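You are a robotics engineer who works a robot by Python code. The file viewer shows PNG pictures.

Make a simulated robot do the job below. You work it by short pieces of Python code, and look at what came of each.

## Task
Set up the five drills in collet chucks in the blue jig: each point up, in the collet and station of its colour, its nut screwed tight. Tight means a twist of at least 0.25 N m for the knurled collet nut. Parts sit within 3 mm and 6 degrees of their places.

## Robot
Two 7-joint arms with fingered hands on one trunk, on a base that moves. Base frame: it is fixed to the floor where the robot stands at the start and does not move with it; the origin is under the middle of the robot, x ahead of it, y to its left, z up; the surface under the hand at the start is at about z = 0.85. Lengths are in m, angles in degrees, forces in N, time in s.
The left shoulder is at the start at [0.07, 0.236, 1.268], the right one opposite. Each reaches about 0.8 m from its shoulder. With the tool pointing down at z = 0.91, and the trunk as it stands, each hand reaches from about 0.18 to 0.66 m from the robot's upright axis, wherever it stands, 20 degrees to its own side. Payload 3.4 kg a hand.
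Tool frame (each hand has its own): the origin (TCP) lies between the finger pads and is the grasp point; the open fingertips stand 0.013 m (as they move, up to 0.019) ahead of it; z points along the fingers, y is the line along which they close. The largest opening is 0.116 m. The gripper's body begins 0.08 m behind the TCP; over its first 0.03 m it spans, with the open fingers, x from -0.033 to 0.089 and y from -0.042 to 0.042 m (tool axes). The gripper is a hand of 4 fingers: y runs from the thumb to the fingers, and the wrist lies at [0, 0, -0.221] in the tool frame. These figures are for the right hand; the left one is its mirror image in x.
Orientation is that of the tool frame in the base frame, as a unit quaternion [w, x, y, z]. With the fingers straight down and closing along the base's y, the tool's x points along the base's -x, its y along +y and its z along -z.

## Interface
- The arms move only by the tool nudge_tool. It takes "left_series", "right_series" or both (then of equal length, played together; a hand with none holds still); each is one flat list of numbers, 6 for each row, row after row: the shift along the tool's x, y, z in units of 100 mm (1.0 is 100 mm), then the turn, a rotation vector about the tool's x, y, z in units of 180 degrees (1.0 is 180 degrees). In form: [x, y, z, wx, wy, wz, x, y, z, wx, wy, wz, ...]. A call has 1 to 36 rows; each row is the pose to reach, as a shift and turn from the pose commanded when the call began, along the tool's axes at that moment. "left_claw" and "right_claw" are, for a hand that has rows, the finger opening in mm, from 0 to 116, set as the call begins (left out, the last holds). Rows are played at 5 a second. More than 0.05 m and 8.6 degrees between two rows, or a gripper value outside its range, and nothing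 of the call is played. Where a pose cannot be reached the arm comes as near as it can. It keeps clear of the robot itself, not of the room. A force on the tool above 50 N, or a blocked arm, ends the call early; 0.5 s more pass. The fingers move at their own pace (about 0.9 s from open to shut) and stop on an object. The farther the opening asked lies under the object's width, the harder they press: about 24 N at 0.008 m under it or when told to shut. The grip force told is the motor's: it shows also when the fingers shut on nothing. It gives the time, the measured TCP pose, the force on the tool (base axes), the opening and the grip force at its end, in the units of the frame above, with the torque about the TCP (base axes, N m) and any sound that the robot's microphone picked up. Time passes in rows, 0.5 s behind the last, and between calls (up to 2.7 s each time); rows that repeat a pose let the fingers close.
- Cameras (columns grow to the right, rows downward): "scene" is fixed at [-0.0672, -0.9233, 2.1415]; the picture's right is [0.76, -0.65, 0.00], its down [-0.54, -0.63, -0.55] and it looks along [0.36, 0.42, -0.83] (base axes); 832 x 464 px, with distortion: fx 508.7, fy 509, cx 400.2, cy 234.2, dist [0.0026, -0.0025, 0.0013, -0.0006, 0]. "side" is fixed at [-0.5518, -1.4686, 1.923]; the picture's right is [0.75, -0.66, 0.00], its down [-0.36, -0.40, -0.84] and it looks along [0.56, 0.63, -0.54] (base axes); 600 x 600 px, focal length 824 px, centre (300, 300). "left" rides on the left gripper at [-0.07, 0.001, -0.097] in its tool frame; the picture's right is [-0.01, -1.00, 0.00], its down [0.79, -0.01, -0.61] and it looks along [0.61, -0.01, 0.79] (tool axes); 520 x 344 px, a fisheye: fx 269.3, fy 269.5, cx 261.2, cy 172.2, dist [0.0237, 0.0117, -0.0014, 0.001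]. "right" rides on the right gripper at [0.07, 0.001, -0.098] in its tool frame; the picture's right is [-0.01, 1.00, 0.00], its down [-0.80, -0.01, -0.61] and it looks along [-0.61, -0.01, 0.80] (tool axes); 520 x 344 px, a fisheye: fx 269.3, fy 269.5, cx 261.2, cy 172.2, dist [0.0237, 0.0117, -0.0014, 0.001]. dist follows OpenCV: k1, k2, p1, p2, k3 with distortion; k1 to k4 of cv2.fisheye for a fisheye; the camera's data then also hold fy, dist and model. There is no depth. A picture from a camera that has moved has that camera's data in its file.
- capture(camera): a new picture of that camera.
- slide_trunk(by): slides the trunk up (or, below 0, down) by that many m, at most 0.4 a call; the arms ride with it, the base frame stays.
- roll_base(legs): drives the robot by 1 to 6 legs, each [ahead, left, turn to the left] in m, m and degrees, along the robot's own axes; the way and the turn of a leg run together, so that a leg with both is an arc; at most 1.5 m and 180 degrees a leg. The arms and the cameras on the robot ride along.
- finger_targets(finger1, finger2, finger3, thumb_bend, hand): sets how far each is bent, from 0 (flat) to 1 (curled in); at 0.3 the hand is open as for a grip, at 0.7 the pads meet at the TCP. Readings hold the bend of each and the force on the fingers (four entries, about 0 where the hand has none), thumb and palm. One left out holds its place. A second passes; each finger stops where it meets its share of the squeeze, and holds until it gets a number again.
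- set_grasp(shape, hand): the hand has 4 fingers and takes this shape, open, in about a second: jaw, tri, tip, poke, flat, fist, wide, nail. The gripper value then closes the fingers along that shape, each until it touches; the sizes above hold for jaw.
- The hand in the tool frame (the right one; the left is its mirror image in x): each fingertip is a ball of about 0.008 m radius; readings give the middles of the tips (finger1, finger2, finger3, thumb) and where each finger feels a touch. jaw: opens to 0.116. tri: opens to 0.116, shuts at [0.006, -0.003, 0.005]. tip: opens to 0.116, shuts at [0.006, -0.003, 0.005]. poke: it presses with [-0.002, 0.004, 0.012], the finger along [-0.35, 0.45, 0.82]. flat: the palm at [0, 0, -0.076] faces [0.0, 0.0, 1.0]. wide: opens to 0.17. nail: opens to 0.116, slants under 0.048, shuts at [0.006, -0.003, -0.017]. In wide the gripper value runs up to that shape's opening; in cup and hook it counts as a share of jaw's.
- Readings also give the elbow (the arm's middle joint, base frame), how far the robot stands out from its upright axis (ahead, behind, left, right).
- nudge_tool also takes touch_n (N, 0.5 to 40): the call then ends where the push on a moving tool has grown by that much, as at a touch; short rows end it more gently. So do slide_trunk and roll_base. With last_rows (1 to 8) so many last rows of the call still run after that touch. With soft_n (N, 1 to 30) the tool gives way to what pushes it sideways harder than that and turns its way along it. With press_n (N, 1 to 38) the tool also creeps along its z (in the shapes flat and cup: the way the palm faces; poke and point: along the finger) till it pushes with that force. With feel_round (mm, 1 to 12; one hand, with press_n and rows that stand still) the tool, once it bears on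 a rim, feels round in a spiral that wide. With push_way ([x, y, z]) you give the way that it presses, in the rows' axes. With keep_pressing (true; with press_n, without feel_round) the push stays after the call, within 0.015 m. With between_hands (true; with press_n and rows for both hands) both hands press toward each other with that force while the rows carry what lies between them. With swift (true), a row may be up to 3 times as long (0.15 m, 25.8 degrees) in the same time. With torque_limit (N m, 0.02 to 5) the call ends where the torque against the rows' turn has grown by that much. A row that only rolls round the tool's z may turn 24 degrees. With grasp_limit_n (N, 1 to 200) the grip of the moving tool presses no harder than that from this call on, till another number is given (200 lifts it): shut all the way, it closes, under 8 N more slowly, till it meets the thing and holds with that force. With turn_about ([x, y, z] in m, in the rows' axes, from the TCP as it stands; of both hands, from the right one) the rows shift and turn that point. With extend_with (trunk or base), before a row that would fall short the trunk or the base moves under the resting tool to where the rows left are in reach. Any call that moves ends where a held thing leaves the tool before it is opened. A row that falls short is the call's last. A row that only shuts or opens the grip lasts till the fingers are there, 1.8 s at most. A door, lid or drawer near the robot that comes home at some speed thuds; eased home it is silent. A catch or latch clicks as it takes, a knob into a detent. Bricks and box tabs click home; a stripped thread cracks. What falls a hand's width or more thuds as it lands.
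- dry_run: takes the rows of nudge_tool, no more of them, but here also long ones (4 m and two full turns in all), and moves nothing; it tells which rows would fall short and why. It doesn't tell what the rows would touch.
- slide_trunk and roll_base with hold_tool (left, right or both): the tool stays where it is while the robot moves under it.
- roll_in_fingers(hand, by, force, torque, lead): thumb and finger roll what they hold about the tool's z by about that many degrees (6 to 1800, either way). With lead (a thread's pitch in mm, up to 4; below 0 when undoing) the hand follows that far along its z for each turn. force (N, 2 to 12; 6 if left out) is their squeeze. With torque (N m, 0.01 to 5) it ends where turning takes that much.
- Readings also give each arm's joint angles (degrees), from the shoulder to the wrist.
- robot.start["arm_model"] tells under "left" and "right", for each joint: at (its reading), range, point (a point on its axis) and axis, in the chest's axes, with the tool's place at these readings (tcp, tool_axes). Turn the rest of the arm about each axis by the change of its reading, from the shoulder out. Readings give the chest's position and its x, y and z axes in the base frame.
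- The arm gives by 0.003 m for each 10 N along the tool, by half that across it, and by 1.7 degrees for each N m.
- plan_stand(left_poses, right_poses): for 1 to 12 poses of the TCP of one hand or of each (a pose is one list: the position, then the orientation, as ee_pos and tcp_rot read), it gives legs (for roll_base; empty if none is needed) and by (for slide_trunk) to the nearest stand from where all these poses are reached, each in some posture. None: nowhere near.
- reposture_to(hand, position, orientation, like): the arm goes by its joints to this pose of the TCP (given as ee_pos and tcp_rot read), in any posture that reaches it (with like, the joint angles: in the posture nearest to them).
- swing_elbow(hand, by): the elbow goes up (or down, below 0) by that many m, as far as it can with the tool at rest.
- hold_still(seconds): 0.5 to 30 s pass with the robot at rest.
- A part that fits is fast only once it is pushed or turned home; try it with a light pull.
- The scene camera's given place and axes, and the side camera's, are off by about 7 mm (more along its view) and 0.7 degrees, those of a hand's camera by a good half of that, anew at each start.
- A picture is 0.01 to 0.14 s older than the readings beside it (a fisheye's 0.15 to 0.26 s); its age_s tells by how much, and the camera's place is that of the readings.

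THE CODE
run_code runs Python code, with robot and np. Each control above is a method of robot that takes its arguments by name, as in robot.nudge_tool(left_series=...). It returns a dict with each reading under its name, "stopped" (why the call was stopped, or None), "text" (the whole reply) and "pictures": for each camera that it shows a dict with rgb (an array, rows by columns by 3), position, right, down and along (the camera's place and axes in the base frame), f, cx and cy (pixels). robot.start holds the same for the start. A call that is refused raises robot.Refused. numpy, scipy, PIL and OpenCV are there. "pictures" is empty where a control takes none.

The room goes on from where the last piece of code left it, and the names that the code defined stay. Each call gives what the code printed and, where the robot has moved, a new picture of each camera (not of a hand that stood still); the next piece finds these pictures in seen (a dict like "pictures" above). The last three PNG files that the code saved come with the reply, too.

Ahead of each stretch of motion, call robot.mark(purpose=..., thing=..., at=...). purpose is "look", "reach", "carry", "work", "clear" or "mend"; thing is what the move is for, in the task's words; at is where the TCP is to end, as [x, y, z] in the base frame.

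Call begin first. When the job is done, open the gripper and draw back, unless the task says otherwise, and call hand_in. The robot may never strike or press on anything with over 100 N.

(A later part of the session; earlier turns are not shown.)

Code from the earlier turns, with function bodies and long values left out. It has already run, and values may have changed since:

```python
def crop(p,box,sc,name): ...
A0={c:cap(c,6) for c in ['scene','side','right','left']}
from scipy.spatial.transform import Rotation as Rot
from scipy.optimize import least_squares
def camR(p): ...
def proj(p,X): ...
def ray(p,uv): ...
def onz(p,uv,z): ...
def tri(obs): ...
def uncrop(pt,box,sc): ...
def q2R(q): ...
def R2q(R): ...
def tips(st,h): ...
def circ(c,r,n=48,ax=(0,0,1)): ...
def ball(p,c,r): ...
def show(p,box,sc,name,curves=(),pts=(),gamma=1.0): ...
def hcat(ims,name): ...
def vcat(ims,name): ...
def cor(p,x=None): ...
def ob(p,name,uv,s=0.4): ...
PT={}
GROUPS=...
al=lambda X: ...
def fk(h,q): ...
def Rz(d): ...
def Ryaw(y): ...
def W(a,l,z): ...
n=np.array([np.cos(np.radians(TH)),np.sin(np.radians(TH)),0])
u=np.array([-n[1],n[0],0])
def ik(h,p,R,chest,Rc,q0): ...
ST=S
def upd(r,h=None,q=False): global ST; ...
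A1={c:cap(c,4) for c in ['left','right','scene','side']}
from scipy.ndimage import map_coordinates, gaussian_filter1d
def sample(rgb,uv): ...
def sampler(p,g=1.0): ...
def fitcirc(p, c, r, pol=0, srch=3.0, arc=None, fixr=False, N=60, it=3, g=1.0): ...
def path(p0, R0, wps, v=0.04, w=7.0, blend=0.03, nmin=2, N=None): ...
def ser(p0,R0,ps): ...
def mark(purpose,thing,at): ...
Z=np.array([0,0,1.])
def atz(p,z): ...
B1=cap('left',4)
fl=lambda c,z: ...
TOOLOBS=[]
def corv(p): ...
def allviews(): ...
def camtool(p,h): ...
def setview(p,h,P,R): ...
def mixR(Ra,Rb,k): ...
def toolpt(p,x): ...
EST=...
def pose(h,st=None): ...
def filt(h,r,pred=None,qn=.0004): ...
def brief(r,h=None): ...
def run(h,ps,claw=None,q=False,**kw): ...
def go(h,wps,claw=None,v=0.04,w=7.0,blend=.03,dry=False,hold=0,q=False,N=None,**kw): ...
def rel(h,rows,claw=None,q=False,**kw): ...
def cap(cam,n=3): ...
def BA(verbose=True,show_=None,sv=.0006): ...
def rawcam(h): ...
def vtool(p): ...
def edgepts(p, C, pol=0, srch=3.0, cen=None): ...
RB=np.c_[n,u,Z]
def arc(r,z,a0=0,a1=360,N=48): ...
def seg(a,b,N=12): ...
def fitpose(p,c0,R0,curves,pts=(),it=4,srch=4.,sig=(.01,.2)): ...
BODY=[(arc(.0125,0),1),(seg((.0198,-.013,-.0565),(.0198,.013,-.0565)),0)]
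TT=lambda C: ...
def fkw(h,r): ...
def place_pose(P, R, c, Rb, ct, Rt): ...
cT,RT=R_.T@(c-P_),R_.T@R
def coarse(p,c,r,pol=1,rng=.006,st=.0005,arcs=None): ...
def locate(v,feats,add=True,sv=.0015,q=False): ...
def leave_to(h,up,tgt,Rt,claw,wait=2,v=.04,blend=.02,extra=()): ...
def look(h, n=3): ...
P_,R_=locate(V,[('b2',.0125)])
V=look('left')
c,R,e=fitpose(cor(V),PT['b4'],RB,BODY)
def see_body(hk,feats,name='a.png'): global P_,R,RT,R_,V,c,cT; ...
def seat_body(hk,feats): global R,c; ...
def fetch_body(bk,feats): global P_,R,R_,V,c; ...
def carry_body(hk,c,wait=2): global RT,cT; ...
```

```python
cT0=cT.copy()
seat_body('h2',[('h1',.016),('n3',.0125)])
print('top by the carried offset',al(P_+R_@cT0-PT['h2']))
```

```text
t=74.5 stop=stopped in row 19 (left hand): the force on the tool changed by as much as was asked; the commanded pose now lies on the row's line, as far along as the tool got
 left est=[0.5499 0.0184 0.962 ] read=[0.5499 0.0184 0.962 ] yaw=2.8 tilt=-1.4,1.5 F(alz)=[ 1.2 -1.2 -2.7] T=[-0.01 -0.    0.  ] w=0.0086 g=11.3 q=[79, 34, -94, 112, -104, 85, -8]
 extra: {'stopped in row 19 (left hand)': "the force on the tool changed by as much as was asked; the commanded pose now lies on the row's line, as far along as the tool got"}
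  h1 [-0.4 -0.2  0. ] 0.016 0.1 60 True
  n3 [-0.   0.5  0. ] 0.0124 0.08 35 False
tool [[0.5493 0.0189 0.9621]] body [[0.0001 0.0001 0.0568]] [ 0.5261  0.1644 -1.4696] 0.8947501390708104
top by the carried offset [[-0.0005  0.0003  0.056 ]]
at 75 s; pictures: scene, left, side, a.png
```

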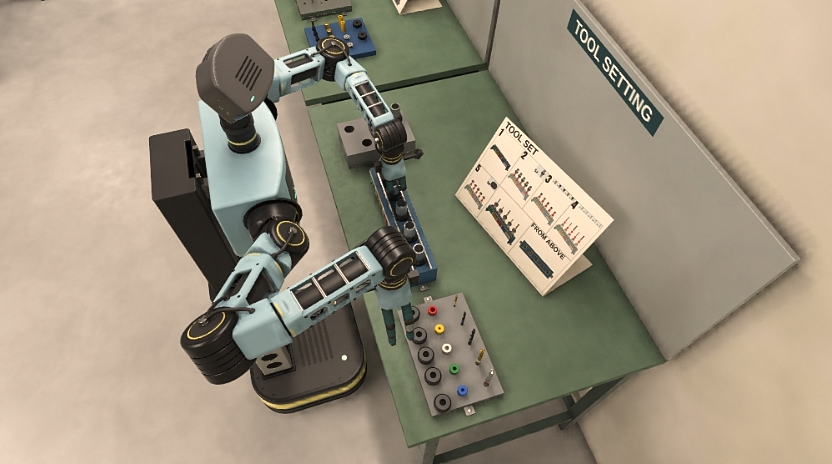

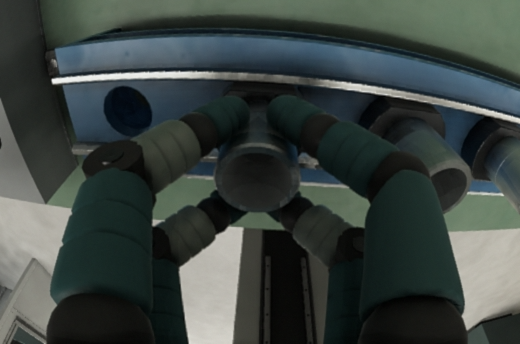

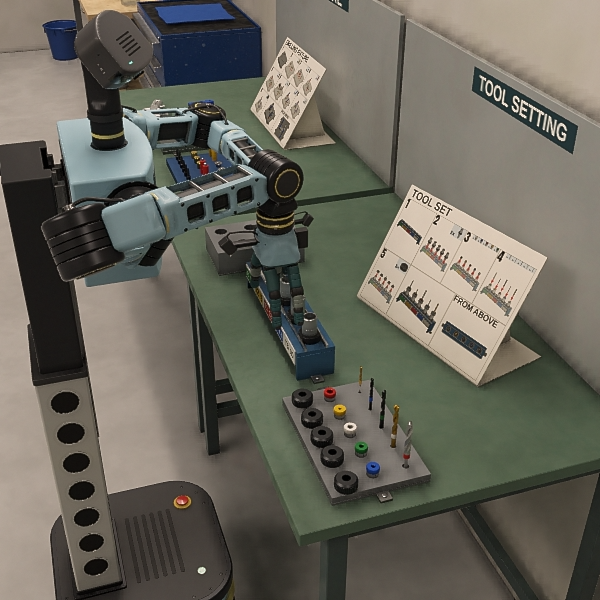

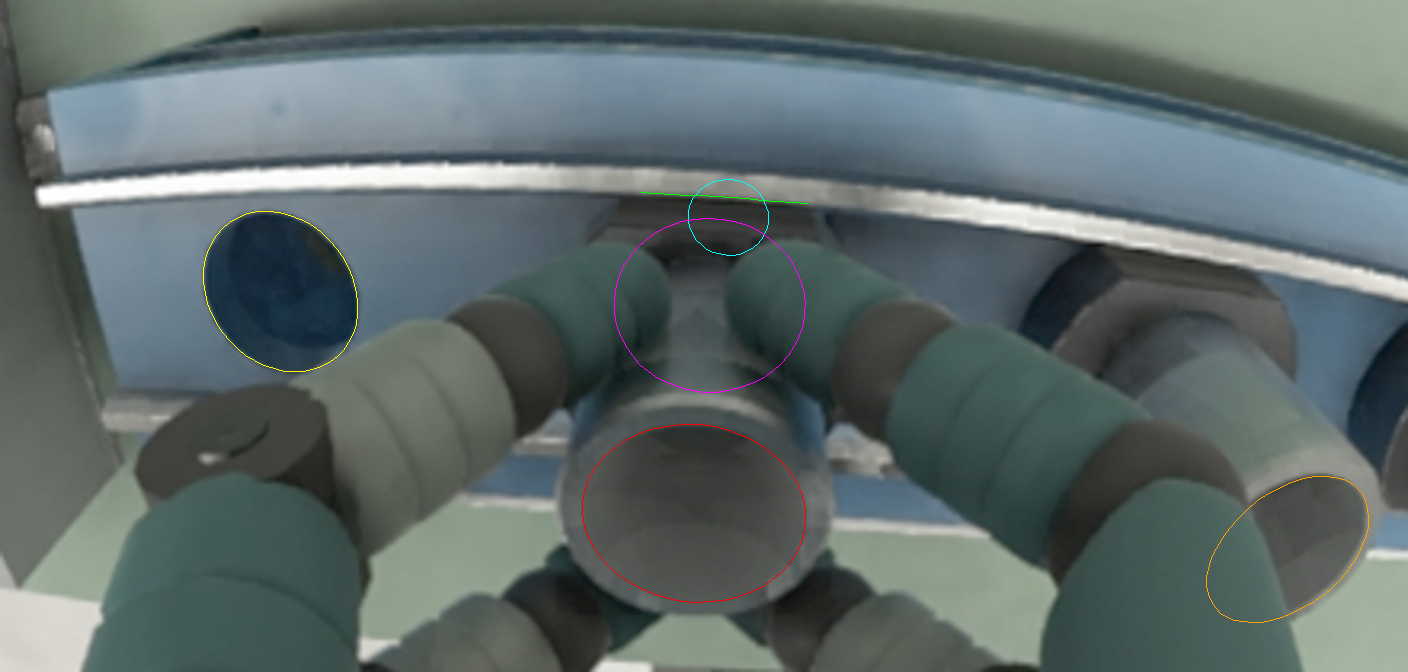

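```python
def fetch_body(bk,feats):
    global V,P_,R_,c,R
    mark('reach','next chuck body',atz(PT[bk],.957))
    leave_to('left',1.02,atz(PT[bk],1.005),Ryaw(0),45)
    V=look('left'); P_,R_=locate(V,feats,sv=.0015); EST['left']=[P_,R_,.0006**2]; print(al(P_-PT[bk]))
    assert np.linalg.norm((P_-PT[bk])[:2])<.007
    go('left',[(atz(PT[bk],.957),Ryaw(0))],v=.025)
    r=rel('left',[(0,0,0)],claw=0,grasp_limit_n=12)
    print(r['left_fingertips'],r['left_finger forces'])
    V=look('left'); c,R,e=fitpose(cor(V),PT[bk],RB,BODY); print('body',al(c-V['P']),Rot.from_matrix(RB.T@R).as_euler('zyx',degrees=True),e)
    assert sum(r['left_finger forces'])>10
PT['n2']=atz(PT['h2'],PT['h2'][2]+.0567)
fetch_body('b3',[('b3',.0125),('h1',.016)])
carry_body('h1',c,wait=1)
see_body('h1',[('n2',.0125),('n3',.0125)])
```

```text
(estimate reset, off by [ 1.5  2.5 -2.9] )
t=78.7 stop=None
 left est=[0.6512 0.3314 1.0021] read=[0.6512 0.3314 1.0021] yaw=0.2 tilt=0.1,-0.2 F(alz)=[-1.  -0.4  0. ] T=[-0.01 -0.01  0.01] w=0.0455 g=0.1 q=[83, 66, -88, 87, -92, 85, -69]
  b3 [-0.  1.  0.] 0.0127 0.1 60 True
  h1 [0.2 0.4 0. ] 0.0155 0.11 40 False
[[-0.0004  0.0027  0.0317]]
t=80.4 stop=None
 left est=[0.651  0.3284 0.957 ] read=[0.6512 0.3278 0.9571] yaw=-0.0 tilt=0.1,0.1 F(alz)=[-0.1  0.6 -1. ] T=[ 0.    0.02 -0.01] w=0.0455 g=0.1 q=[79, 64, -90, 85, -94, 79, -69]
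t=82.8 stop=None
 left est=[0.6511 0.3283 0.9569] read=[0.6514 0.3282 0.9565] yaw=-0.1 tilt=0.1,0.1 F(alz)m=[0.3 0.1 0.2] T=[-0.    0.01 -0.01] w=0.0093 g=7.9 q=[79, 64, -90, 85, -94, 79, -69]
[[-0.0191, 0.0103, 0.0036], [0.019, 0.0107, 0.0034], [0.0199, -0.0119, 0.0041], [-0.0193, -0.0087, 0.0038]] [7.6, 7.8, 9.3, 0.0, 7.3, 0.0]
body [[-0.     -0.0002  0.0149]] [-0.0317  0.5588  0.2049] 0.28213142418517606
t=86.6 stop=None
 left est=[0.5509 0.0975 1.0374] read=[0.5508 0.0972 1.0376] yaw=-0.1 tilt=0.1,0.1 F(alz)=[-0.2 -0.2 -5.3] T=[ 0.01  0.   -0.05] w=0.0075 g=12.2 q=[86, 50, -87, 120, -92, 91, -21]
[[-0.0183, 0.008, 0.0028], [0.0186, 0.0087, 0.0043], [0.0199, -0.0119, 0.0041], [-0.02, -0.0064, 0.0023]] [11.7, 12.1, 13.9, 0.0, 12.8, 0.1]
  n2 [1.2 1.6 0. ] 0.0124 0.09 60 True
  n3 [1.5 2.9 0. ] 0.0124 0.09 60 True
tool [[0.5497 0.0969 1.0386]] body [[-0.0014 -0.0022  0.1325]] [2.7637 0.1592 1.0067] 0.27901878542287784
at 87 s; pictures: scene, left, side, a.png
```

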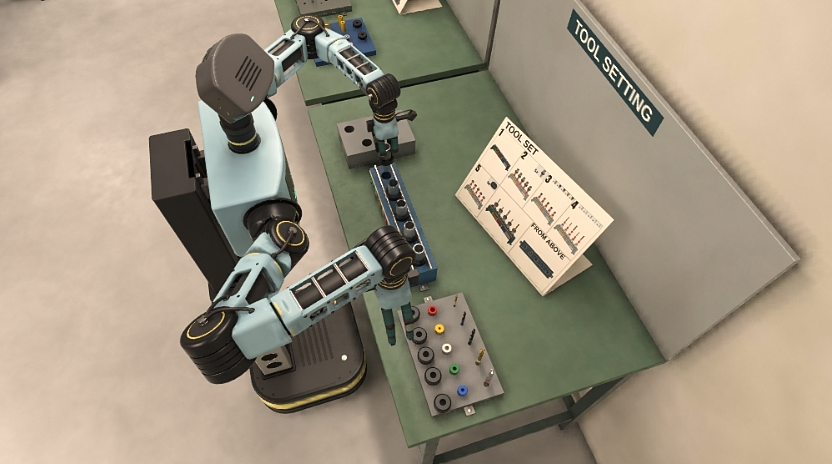

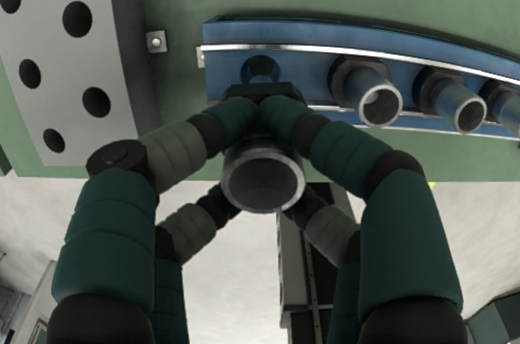

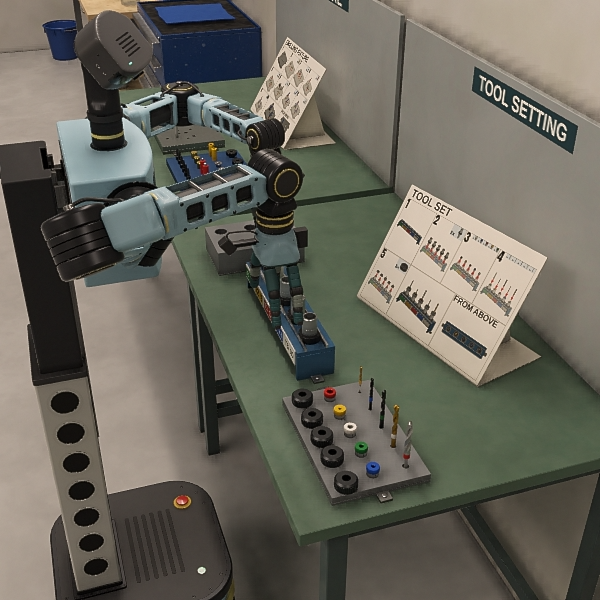

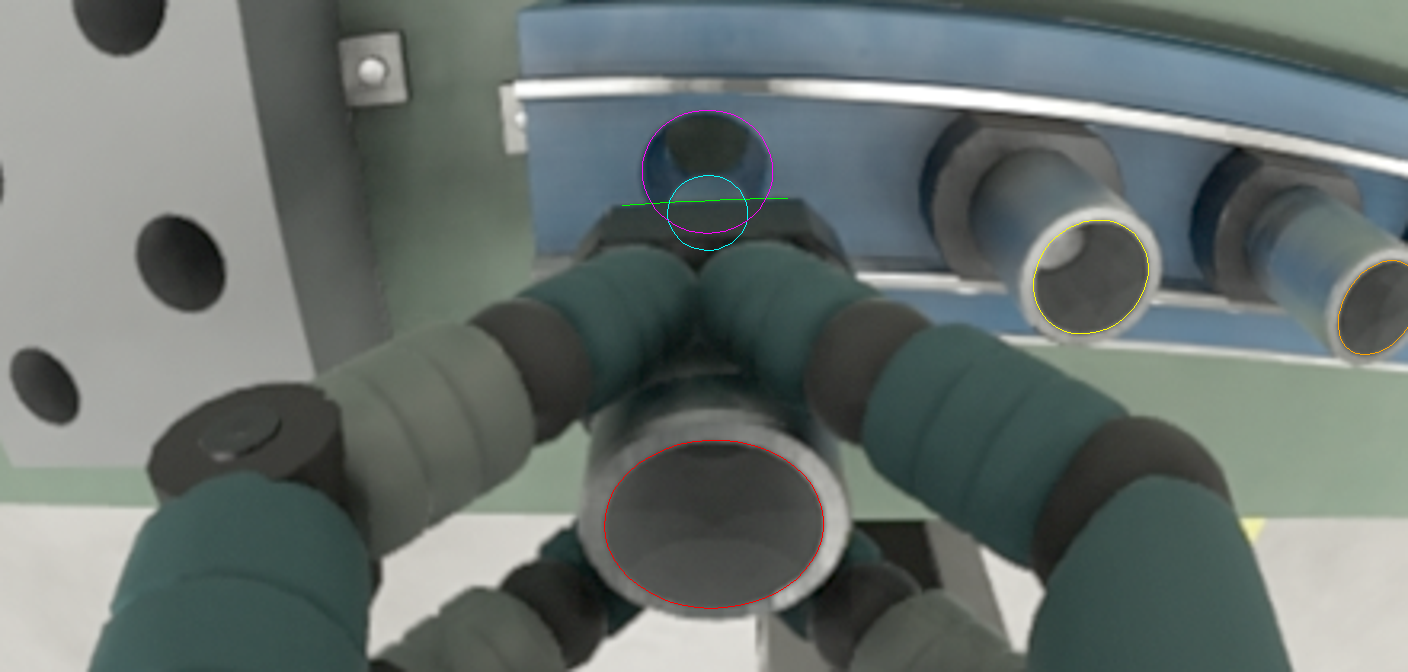

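```python
cT0=cT.copy()
seat_body('h1',[('n2',.0125),('n3',.0125)])
print('top by the carried offset',al(P_+R_@cT0-PT['h1']))
```

```text
t=91.2 stop=stopped in row 19 (left hand): the force on the tool changed by as much as was asked; the commanded pose now lies on the row's line, as far along as the tool got
 left est=[0.5529 0.0979 0.9626] read=[0.5529 0.0979 0.9626] yaw=-3.1 tilt=0.1,-0.8 F(alz)=[-0.8 -1.9 -3.7] T=[-0.04 -0.04 -0.02] w=0.0079 g=12.4 q=[78, 50, -92, 117, -102, 83, -25]
 extra: {'stopped in row 19 (left hand)': "the force on the tool changed by as much as was asked; the commanded pose now lies on the row's line, as far along as the tool got"}
  n2 [ 0.3 -1.9  0. ] 0.0126 0.09 47 True
  n3 [4.5 5.  0. ] 0.0125 nan 0 False
tool [[0.5509 0.099  0.9625]] body [[-0.0003 -0.0002  0.0566]] [-0.0137  0.8476 -0.1473] 0.3459435138080854
top by the carried offset [[-0.0003  0.0002  0.0564]]
at 91 s; pictures: scene, left, side, a.png
```

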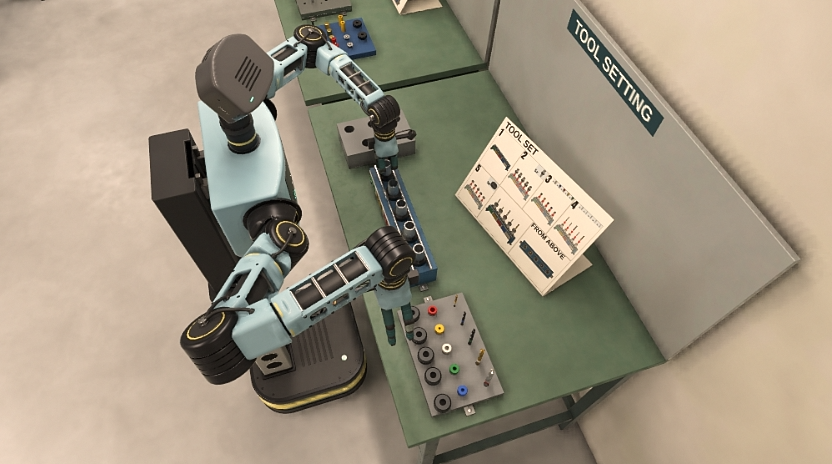

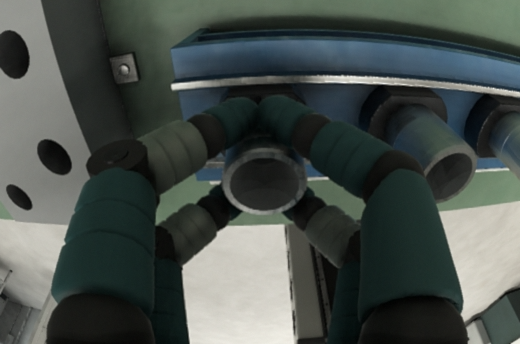

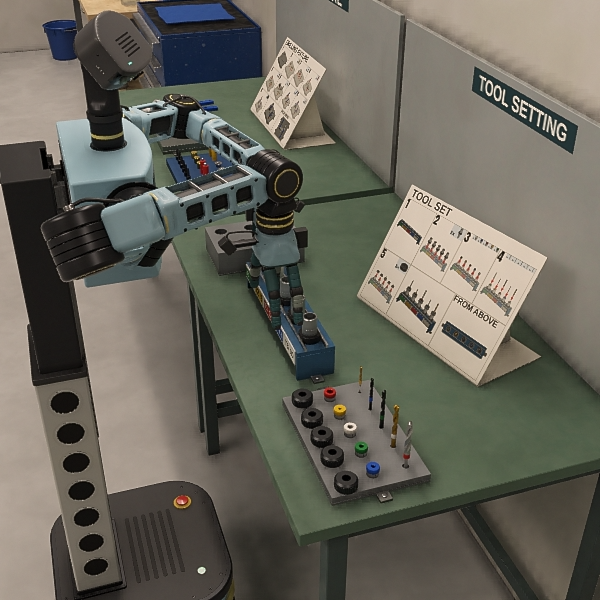

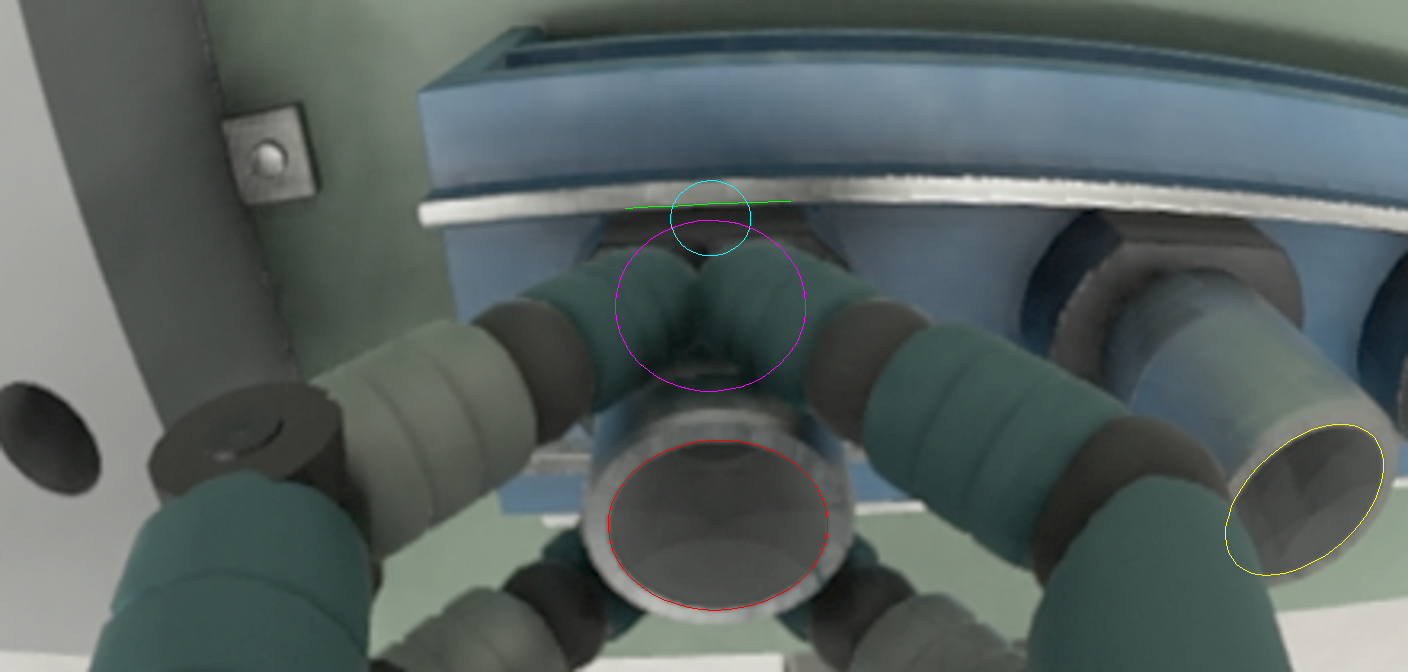

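```python
PARK=W(.58,.37,1.15)
mark('clear','chuck bodies',PARK)
leave_to('left',1.03,PARK,Ryaw(90),100)
mark('reach','green collet',atz(PT['cg'],.89))
r=upd(robot.set_grasp(shape='tri',hand='right'),'right'); print(r['right_fingertips'],r['right_bend'])
VL=look('left'); VR=look('right'); s_=cap('side',3); c_=cap('scene',3)
PT['n1']=atz(PT['h1'],PT['h1'][2]+.0567)
cv=[circ(PT['n%d'%i],.0125) for i in range(1,6)]
hcat([show(cor(s_),(230,220,350,390),5,None,cv,gamma=.7),show(cor(c_),(360,140,460,300),5.3,None,cv,gamma=.7)],'a.png')
show(cor(VL),(160,170,360,344),5,'b.png',cv,gamma=.7)
show(cor(VR),(0,0,520,344),2.6,'c.png',[ball(cor(VR),toolpt(VR,t),.008) for t in r['right_fingertips']],gamma=.7)
```

```text
t=96.5 stop=None
 left est=[0.5804 0.3701 1.1484] read=[0.5809 0.3701 1.1467] yaw=90.1 tilt=-0.1,-0.0 F(alz)=[0.2 0.1 0.3] T=[-0.02  0.01  0.02] w=0.1001 g=0.1 q=[91, 80, -74, 99, -87, 107, 20]
t=97.4 stop=None
 right est=[ 0.4069 -0.4547  1.1926] read=[ 0.4059 -0.4549  1.1928] yaw=-0.0 tilt=0.2,0.0 F(alz)=[ 1.2 -0.3 -0.1] T=[-0.03 -0.   -0.02] w=0.1159 g=0.2 q=[52, 128, -32, 132, -56, 93, 107]
[[0.019, 0.0657, 0.0056], [-0.0194, 0.0657, 0.0051], [-0.02, -0.0664, 0.0056], [0.0184, -0.0652, 0.0041]] [0.3, 0.3, 0.3, 0.3]
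at 97 s; pictures: scene, left, side, a.png, b.png, c.png
```

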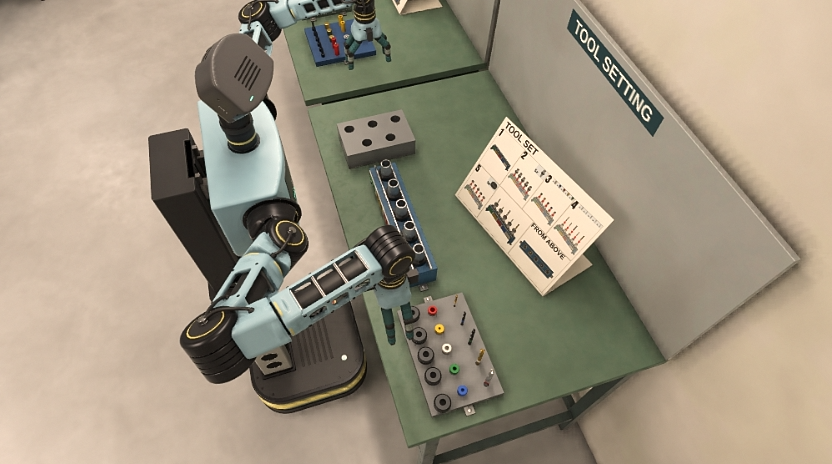

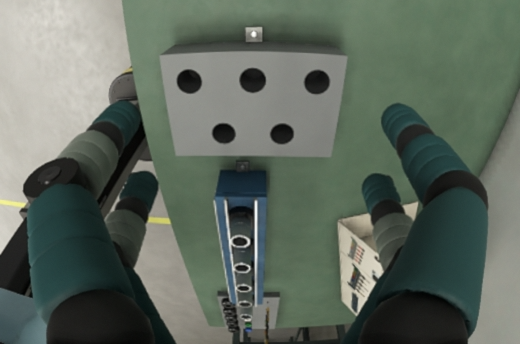

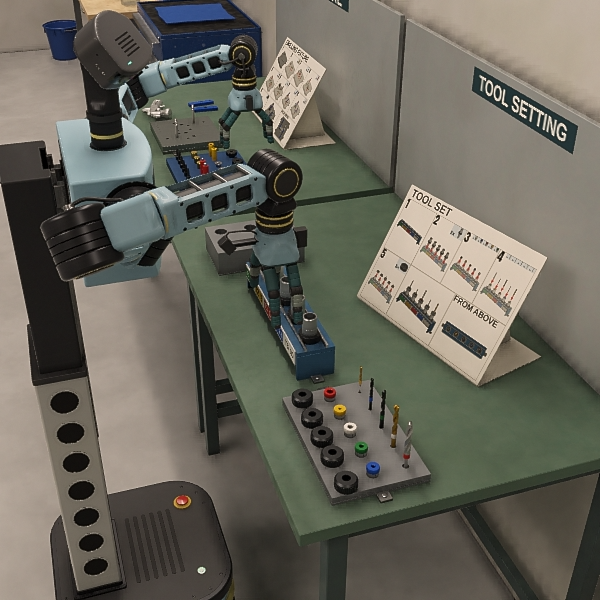

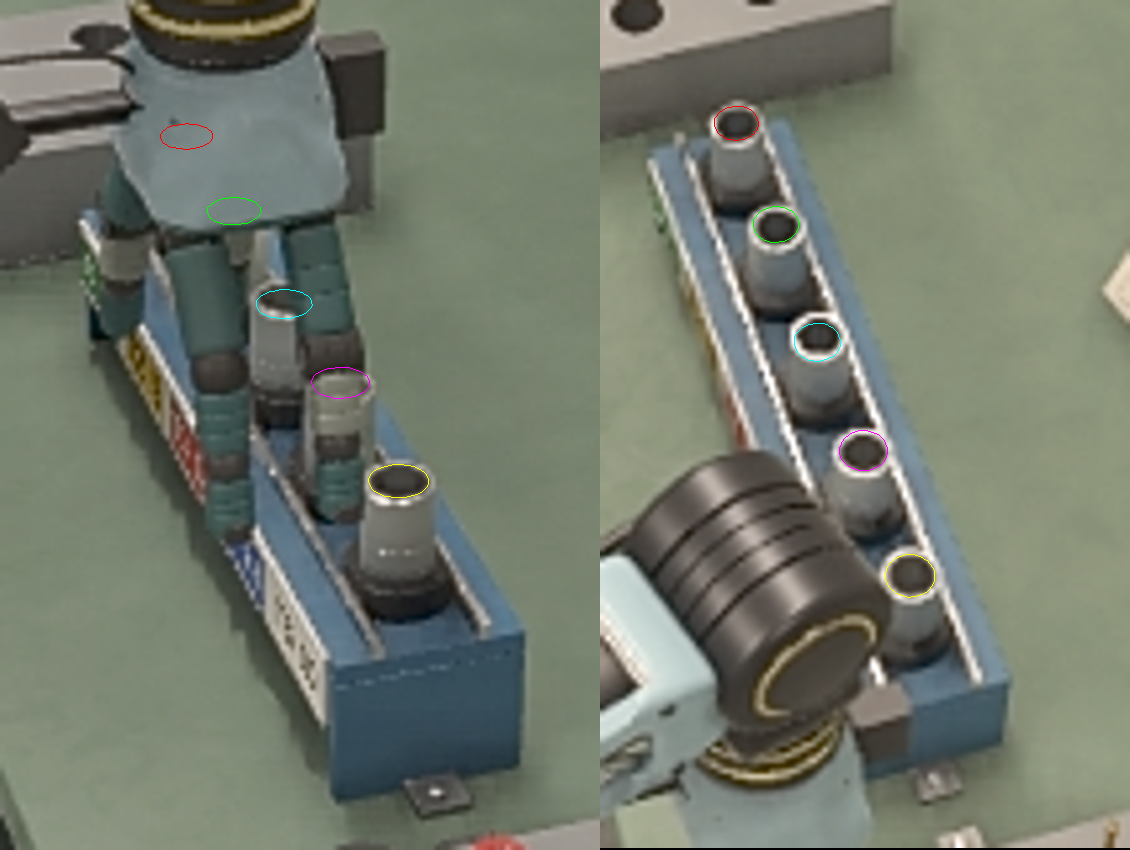

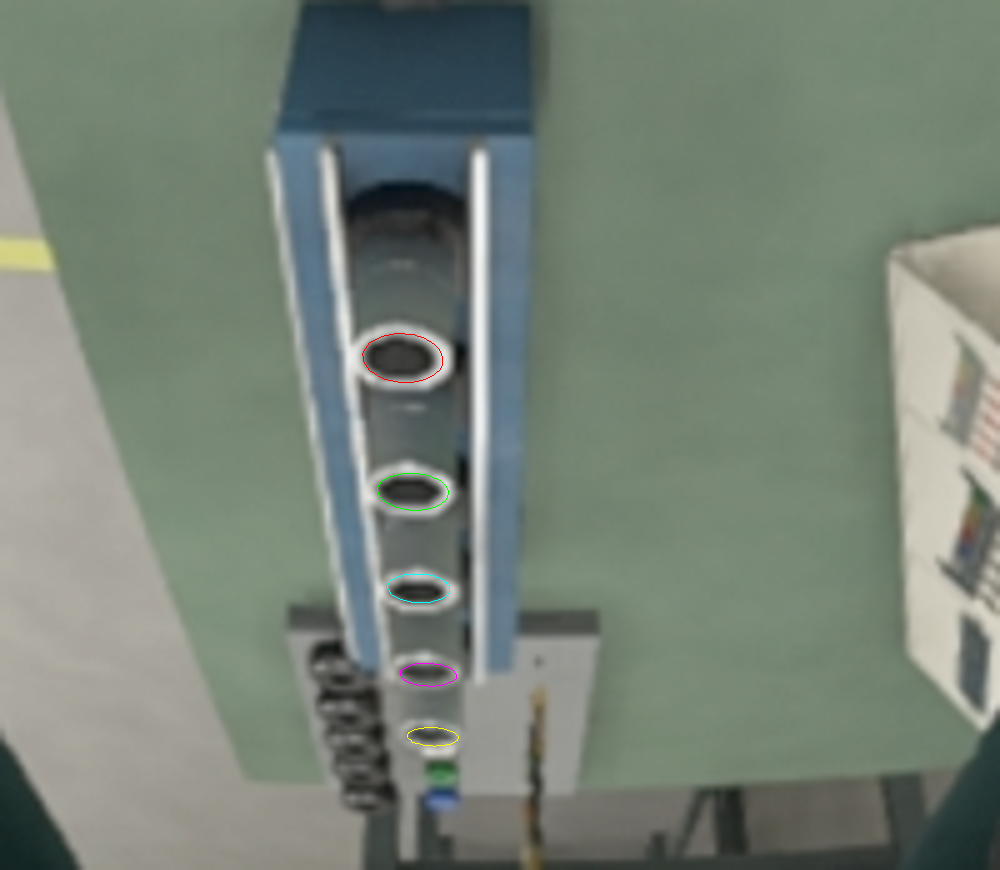

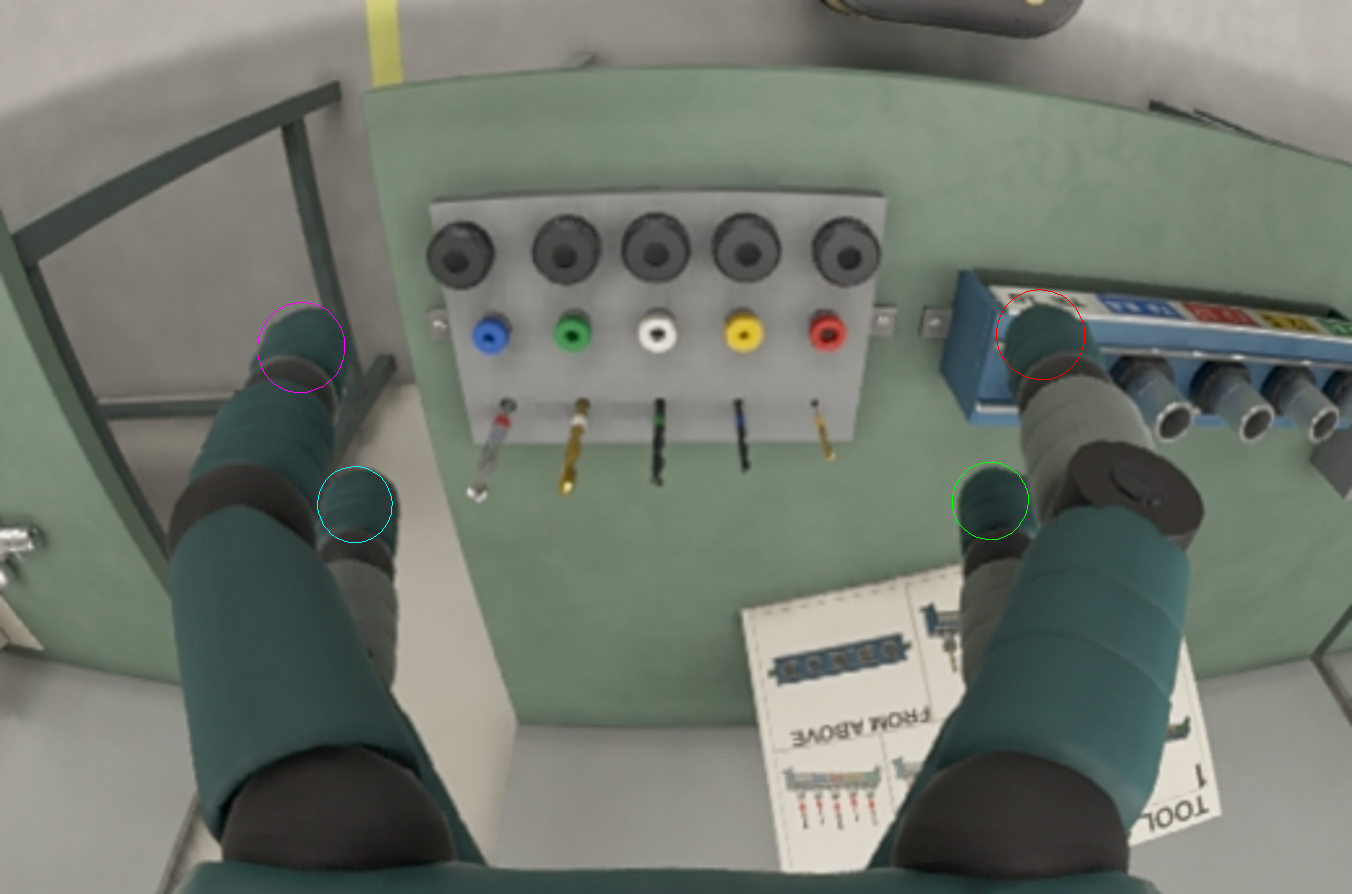

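```python
GROUPS.append(['n%d'%i for i in range(1,6)])
for k in ['n1','n2','n3','n4']:
    p=cor(VL); c,r_,e,m=fitcirc(p,PT[k],.0125,pol=1,srch=2); print(k,al(c-PT[k])*1000,r_,e); ob(VL,k,proj(p,c)[0],.3)
for k in ['n1','n2','n3','n4','n5']:
    p=cor(c_); c,r_,e,m=fitcirc(p,PT[k],.0125,pol=1,srch=1.5); print(k,al(c-PT[k])*1000,r_,e); ob(A0['scene'],k,proj(p,c)[0],.3)
for k in ['n2','n3','n4']:
    p=cor(A1['right']); q=dict(p); q['rgb']=VR['rgb']; c,r_,e,m=fitcirc(q,PT[k],.0125,pol=1,srch=2); print(k,al(c-PT[k])*1000,r_,e)
BA(True,['n','c'],sv=.0012)
go('right',[(atz(PT['cg'],.95)+.006*n+.003*u,Ryaw(0))],claw=36)
r=ST; print(r['right_fingertips'],r['right_bend'])
V=look('right'); p=cor(V)
show(p,(0,0,520,344),2.6,'c.png',[ball(p,toolpt(V,t),.008) for t in r['right_fingertips']]+[circ(PT[k],.012) for k in ['cg','cb','cw']],gamma=.7)
```

```text
n1 [[-1.1854  0.1776  0.    ]] 0.011336154977889484 0.09692314767692159
n2 [[-1.4755  0.7036  0.    ]] 0.010984303657280729 0.18691040092342703
n3 [[-0.7082 -2.7602  0.    ]] 0.010654527445375438 0.10762311858658484
n4 [[-1.7461  3.4332  0.    ]] 0.010369438707959186 0.16587781691528147
n1 [[ 0.057  -1.3816  0.    ]] 0.011524249678383919 0.08621106168702042
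n2 [[-0.2034 -2.321   0.    ]] 0.011493355411211392 0.09580926007723917
n3 [[1.9085 3.6852 0.    ]] 0.011520943678305098 0.09427796009913939
n4 [[-0.58   -1.0653  0.    ]] 0.011489271368195456 0.09953552915639746
n5 [[0.7156 0.3905 0.    ]] 0.011598654318217617 0.09744333624477505
n2 [[-0.7605 -4.3947  0.    ]] 0.011590359972000088 0.10286565071162768
n3 [[3.6943 3.7658 0.    ]] 0.012130105579624644 0.09111283245738967
n4 [[-0.604  -2.9809  0.    ]] 0.012163600273601086 0.0980779931120793
tool left [-0.019  0.03   0.005] [ 0.2 -1.7]
tool left [-0.019 -0.03   0.005] [-0.2 -1.1]
tool left [0.019 0.03  0.005] [0.8 1.1]
tool left [ 0.019 -0.03   0.005] [-0.7  0.9]
chi2 123.62515330856995 458 [('side', 'tB', [-2.0, -0.4])]
scene [-4.2  2.  -3.7] [-0.68 -0.22  0.1 ] [3.3 3.1 2.9]
side [ 4.9 -0.1  3.3] [0.09 0.25 0.13] [2.8 2.7 4.3]
left [1.6 0.6 9.9] [-0.16 -0.28 -0.3 ] [0.3 0.5 0.7]
right [ 1.5 -2.6  0.7] [ 0.21  0.15 -0.14] [1.2 1.5 1.3]
cb [ 0.5458 -0.5799  0.8864] [1.  1.2 0.9]
cg [ 0.5458 -0.524   0.8864] [1.  1.  0.9]
cr [ 0.5459 -0.3562  0.8864] [0.7 0.7 0.8]
cw [ 0.5459 -0.4682  0.8864] [0.9 0.9 0.8]
cy [ 0.5458 -0.4123  0.8864] [0.8 0.8 0.8]
n1 [0.551  0.0968 0.9773] [0.7 0.8 0.7]
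n2 [0.5508 0.0192 0.9773] [0.6 0.5 0.7]
n3 [ 0.5511 -0.0583  0.9773] [0.5 0.5 0.7]
n4 [ 0.5509 -0.1369  0.9773] [0.6 0.5 0.7]
n5 [ 0.551  -0.2149  0.9773] [0.7 0.6 0.7]
nut1 [ 0.4905 -0.3486  0.888 ] [0.8 0.7 0.8]
nut2 [ 0.4892 -0.4118  0.888 ] [0.8 0.8 0.8]
nut3 [ 0.4891 -0.4679  0.888 ] [0.9 0.9 0.8]
nut4 [ 0.4894 -0.5238  0.888 ] [1.  1.  0.8]
nut5 [ 0.4893 -0.5933  0.888 ] [1.1 1.1 0.8]
t=100.9 stop=None
 right est=[ 0.5517 -0.5212  0.9494] read=[ 0.5516 -0.5214  0.9489] yaw=0.0 tilt=-0.0,0.0 F(alz)=[-0.5 -0.4  0.1] T=[ 0.    0.   -0.02] w=0.0351 g=0.0 q=[27, 85, -40, 100, -97, 78, 104]
[[0.0189, 0.0265, 0.0046], [-0.0194, 0.0259, 0.0047], [-0.0198, -0.0258, 0.0052], [0.0193, -0.0267, 0.0044]] [0.58, 0.58, 0.58, 0.58]
at 101 s; pictures: scene, right, side, c.png
```

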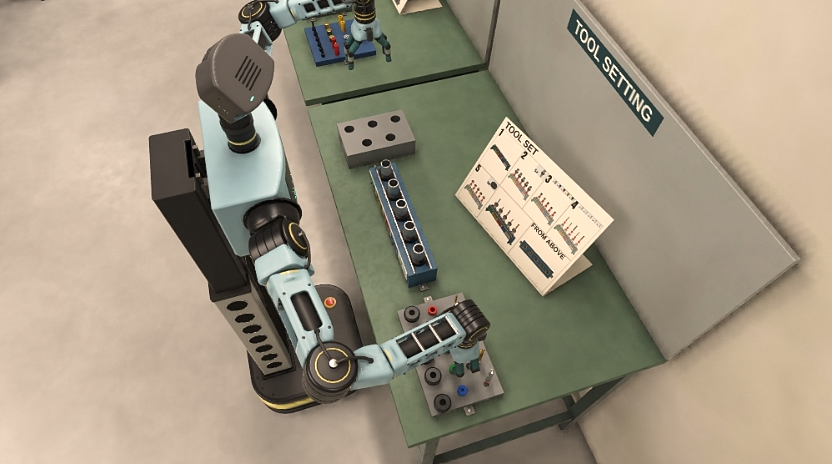

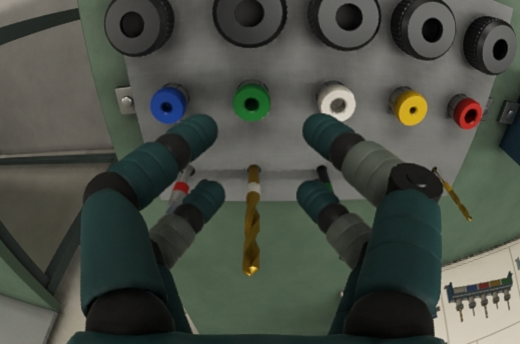

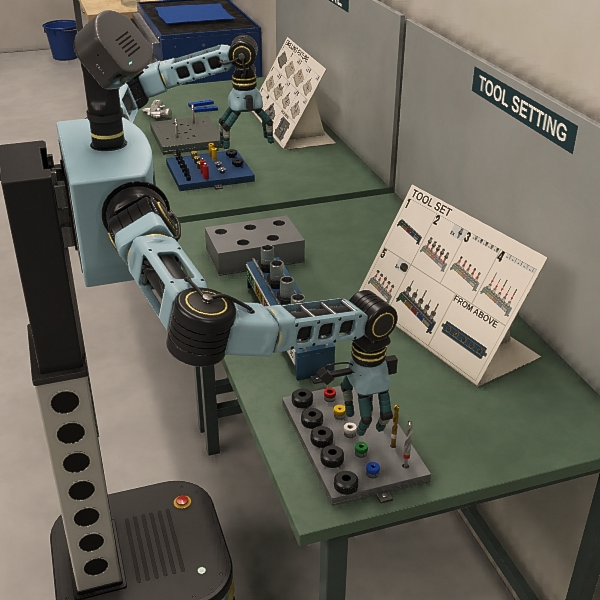

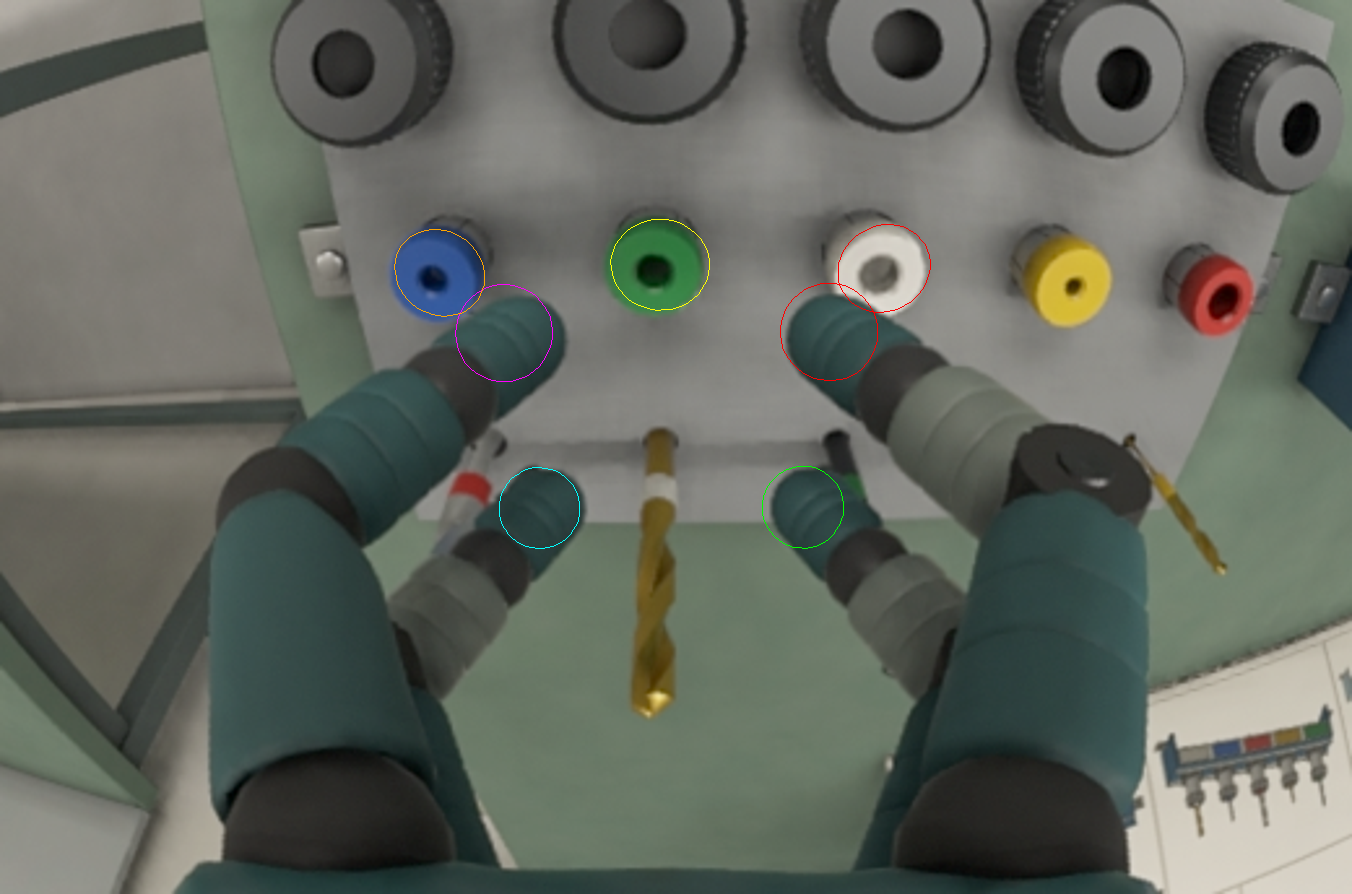

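```python
VC=V
RC={'cr':.0062,'cy':.0028,'cw':.0052,'cg':.0045,'cb':.0037}
P_,R_=locate(VC,[(k,RC[k]) for k in RC]+[('nut%d'%i,.0075) for i in range(1,6)],sv=.001)
def fittip(p,X,side):
    # silhouette of the fingertip ball: the arc from its inner side over its far end
    c=np.array(X,float); q0=proj(p,c)[0]; rad=np.mean(np.linalg.norm(proj(p,ball(p,c,.0075))-q0,axis=1)); sm=sampler(p,.6)
    ang=np.radians(np.linspace(-25,95,25)); D=np.c_[side*np.cos(ang),-np.sin(ang)]; q=q0.copy()
    for srch in (7,4,2):
        s=np.arange(-srch-1,srch+1.01,.1); pr=sm((q+(rad+s[None,:,None])*D[:,None]).reshape(-1,2)).reshape(len(D),len(s),3)
        G=np.linalg.norm(gaussian_filter1d(pr,5,axis=1,order=1),axis=2); G[:,:10]=0; G[:,-10:]=0; E=q+(rad+s[G.argmax(1)])[:,None]*D
        so=least_squares(lambda x:np.linalg.norm(E-x,axis=1)-rad,q,loss='cauchy',f_scale=.5); q=so.x
    return q,q-q0,np.median(np.abs(so.fun))
for X in [(-.019,.0301,.005),(-.019,-.0301,.005),(.019,.0301,.005),(.019,-.0301,.005)]:
    print('L',X,fittip(cor(B1),toolpt(B1,X),1 if X[1]>0 else -1))
TIPR=[]
for X in [(.019,.026,.005),(-.019,.026,.005),(-.019,-.026,.005),(.019,-.026,.005)]:
    o=fittip(cor(VC),toolpt(VC,X),1 if X[1]<0 else -1); print('R',X,o); TIPR.append((X,o[0]))
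```

```text
cr [ 1.6 -0.8  0. ] 0.0062 0.1 57 True
  cy [ 1.6 -1.1  0. ] 0.0026 0.1 60 True
  cw [ 1.4 -1.4  0. ] 0.0053 0.1 59 True
  cg [ 1.3 -1.5  0. ] 0.0046 0.19 60 True
  cb [ 1.1 -1.9  0. ] 0.0038 0.11 60 True
  nut1 [ 1.2 -0.6  0. ] 0.008 0.01 60 True
  nut2 [ 1.2 -1.2  0. ] 0.008 0.01 60 True
  nut3 [ 1.2 -1.6  0. ] 0.0081 0.1 60 True
  nut4 [ 0.9 -2.   0. ] 0.0082 0.11 48 True
  nut5 [ 1.4 -1.9  0. ] 0.0081 0.08 60 True
L (-0.019, 0.0301, 0.005) (array([187.5075, 109.9461]), array([ 3.8724, -4.9049]), np.float64(1.0827260431476695))
L (-0.019, -0.0301, 0.005) (array([335.3428, 116.8222]), array([-1.0067,  0.3376]), np.float64(0.09938972423188375))
L (0.019, 0.0301, 0.005) (array([195.7654, 186.5371]), array([-0.091, -1.586]), np.float64(0.2484047081230365))
L (0.019, -0.0301, 0.005) (array([322.5896, 188.2848]), array([-0.3757, -1.3172]), np.float64(0.09613235824335042))
R (0.019, 0.026, 0.005) (array([319.4886, 130.1417]), array([3.8718, 1.6372]), np.float64(0.07745130155651125))
R (-0.019, 0.026, 0.005) (array([310.61  , 194.7153]), array([ 3.2683, -0.3598]), np.float64(0.09701506472891985))
R (-0.019, -0.026, 0.005) (array([210.12  , 194.8921]), array([ 4.7034, -0.5366]), np.float64(0.10049497030215804))
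R (0.019, -0.026, 0.005) (array([199.9768, 130.5467]), array([5.8501, 1.0525]), np.float64(0.09939690060930317))
at 101 s; pictures: none, as the robot has not moved
```

```python
TOOLOBS[:]=[(B1,np.array(X),np.array(uv),np.array([.7,1.2])) for X,uv in [((-.019,-.0301,.005),(335.34,116.82)),((.019,.0301,.005),(195.77,186.54)),((.019,-.0301,.005),(322.59,188.28)),((-.019,.0301,.005),(183.5,115.3))]]
TOOLOBS+=[(VC,np.array(X),uv,np.array([.7,1.2])) for X,uv in TIPR]
BA(True,['n','c','db','dt'],sv=.001)
P_,R_=vtool(VC); print(al(P_),al(VC['P'])); EST['right']=[P_,R_,.0006**2]
r=upd(robot.set_grasp(shape='tip',hand='right'),'right'); print(r['right_fingertips'],r['right_bend'])
```

```text
tool left [-0.019 -0.03   0.005] [-0.2 -0.8]
tool left [0.019 0.03  0.005] [0.  0.8]
tool left [ 0.019 -0.03   0.005] [-0.5  0.4]
tool left [-0.019  0.03   0.005] [ 0.2 -0.8]
tool right [0.019 0.026 0.005] [-0.  -0.7]
tool right [-0.019  0.026  0.005] [0.1 0.2]
tool right [-0.019 -0.026  0.005] [-0.2  0.5]
tool right [ 0.019 -0.026  0.005] [-0.4 -0.3]
chi2 148.68428391163926 486 [('side', 'tB', [-2.0, -0.4])]
scene [-4.6  1.5 -8.1] [-0.71 -0.19  0.11] [3.3 3.  2.1]
side [ 4.6  0.8 -1.1] [0.12 0.27 0.13] [2.7 2.6 3.4]
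left [1.9 1.  9.1] [-0.16 -0.27 -0.28] [0.2 0.3 0.5]
right [ 0.3 -3.6 -1.3] [ 0.1   0.09 -0.15] [0.3 0.4 0.6]
cb [ 0.5455 -0.5818  0.8869] [0.7 0.7 0.6]
cg [ 0.5457 -0.5256  0.8869] [0.6 0.6 0.6]
cr [ 0.5459 -0.3574  0.8869] [0.5 0.5 0.6]
cw [ 0.5458 -0.4698  0.8869] [0.6 0.6 0.6]
cy [ 0.5458 -0.4137  0.8869] [0.6 0.5 0.6]
dbb [ 0.6107 -0.414   0.8685] [0.8 0.7 0.7]
dbg [ 0.6108 -0.4702  0.8685] [0.8 0.7 0.7]
dbr [ 0.6109 -0.5823  0.8685] [0.8 0.9 0.7]
dbw [ 0.6107 -0.5262  0.8685] [0.8 0.8 0.7]
dby [ 0.611  -0.3575  0.8685] [0.6 0.6 0.7]
dtb [ 0.6112 -0.4136  0.9452] [1.8 1.1 2.2]
dtg [ 0.6115 -0.4692  0.9578] [1.2 1.  1.5]
dtr [ 0.6107 -0.5814  0.9723] [1.1 1.1 1.4]
dtw [ 0.6107 -0.5255  0.9649] [1.2 1.1 1.4]
dty [ 0.6113 -0.3576  0.9339] [0.9 0.8 1.1]
n1 [0.5511 0.0965 0.9779] [0.7 0.8 0.6]
n2 [0.5509 0.0188 0.9779] [0.5 0.5 0.5]
n3 [ 0.5512 -0.0588  0.9779] [0.4 0.4 0.5]
n4 [ 0.551  -0.1376  0.9779] [0.5 0.4 0.5]
n5 [ 0.551  -0.2157  0.9779] [0.5 0.5 0.5]
nut1 [ 0.4904 -0.3498  0.8885] [0.5 0.5 0.6]
nut2 [ 0.489  -0.4133  0.8885] [0.6 0.5 0.6]
nut3 [ 0.4889 -0.4696  0.8885] [0.6 0.5 0.6]
nut4 [ 0.4889 -0.5258  0.8885] [0.6 0.6 0.6]
nut5 [ 0.4892 -0.5952  0.8885] [0.7 0.7 0.6]
[[ 0.5523 -0.52    0.949 ]] [[ 0.552  -0.5213  0.9498]]
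t=101.8 stop=None
 right est=[ 0.5523 -0.52    0.949 ] read=[ 0.5515 -0.5215  0.9489] yaw=0.1 tilt=-0.0,0.1 F(alz)=[-0.1  0.4 -0.4] T=[0.04 0.03 0.01] w=0.1155 g=0.0 q=[27, 85, -40, 100, -97, 78, 104]
[[0.019, 0.0639, 0.0046], [-0.019, 0.0635, 0.0055], [-0.0189, -0.0643, 0.0055], [0.0192, -0.0646, 0.0054]] [0.31, 0.31, 0.31, 0.3]
at 102 s; pictures: scene, right, side
```

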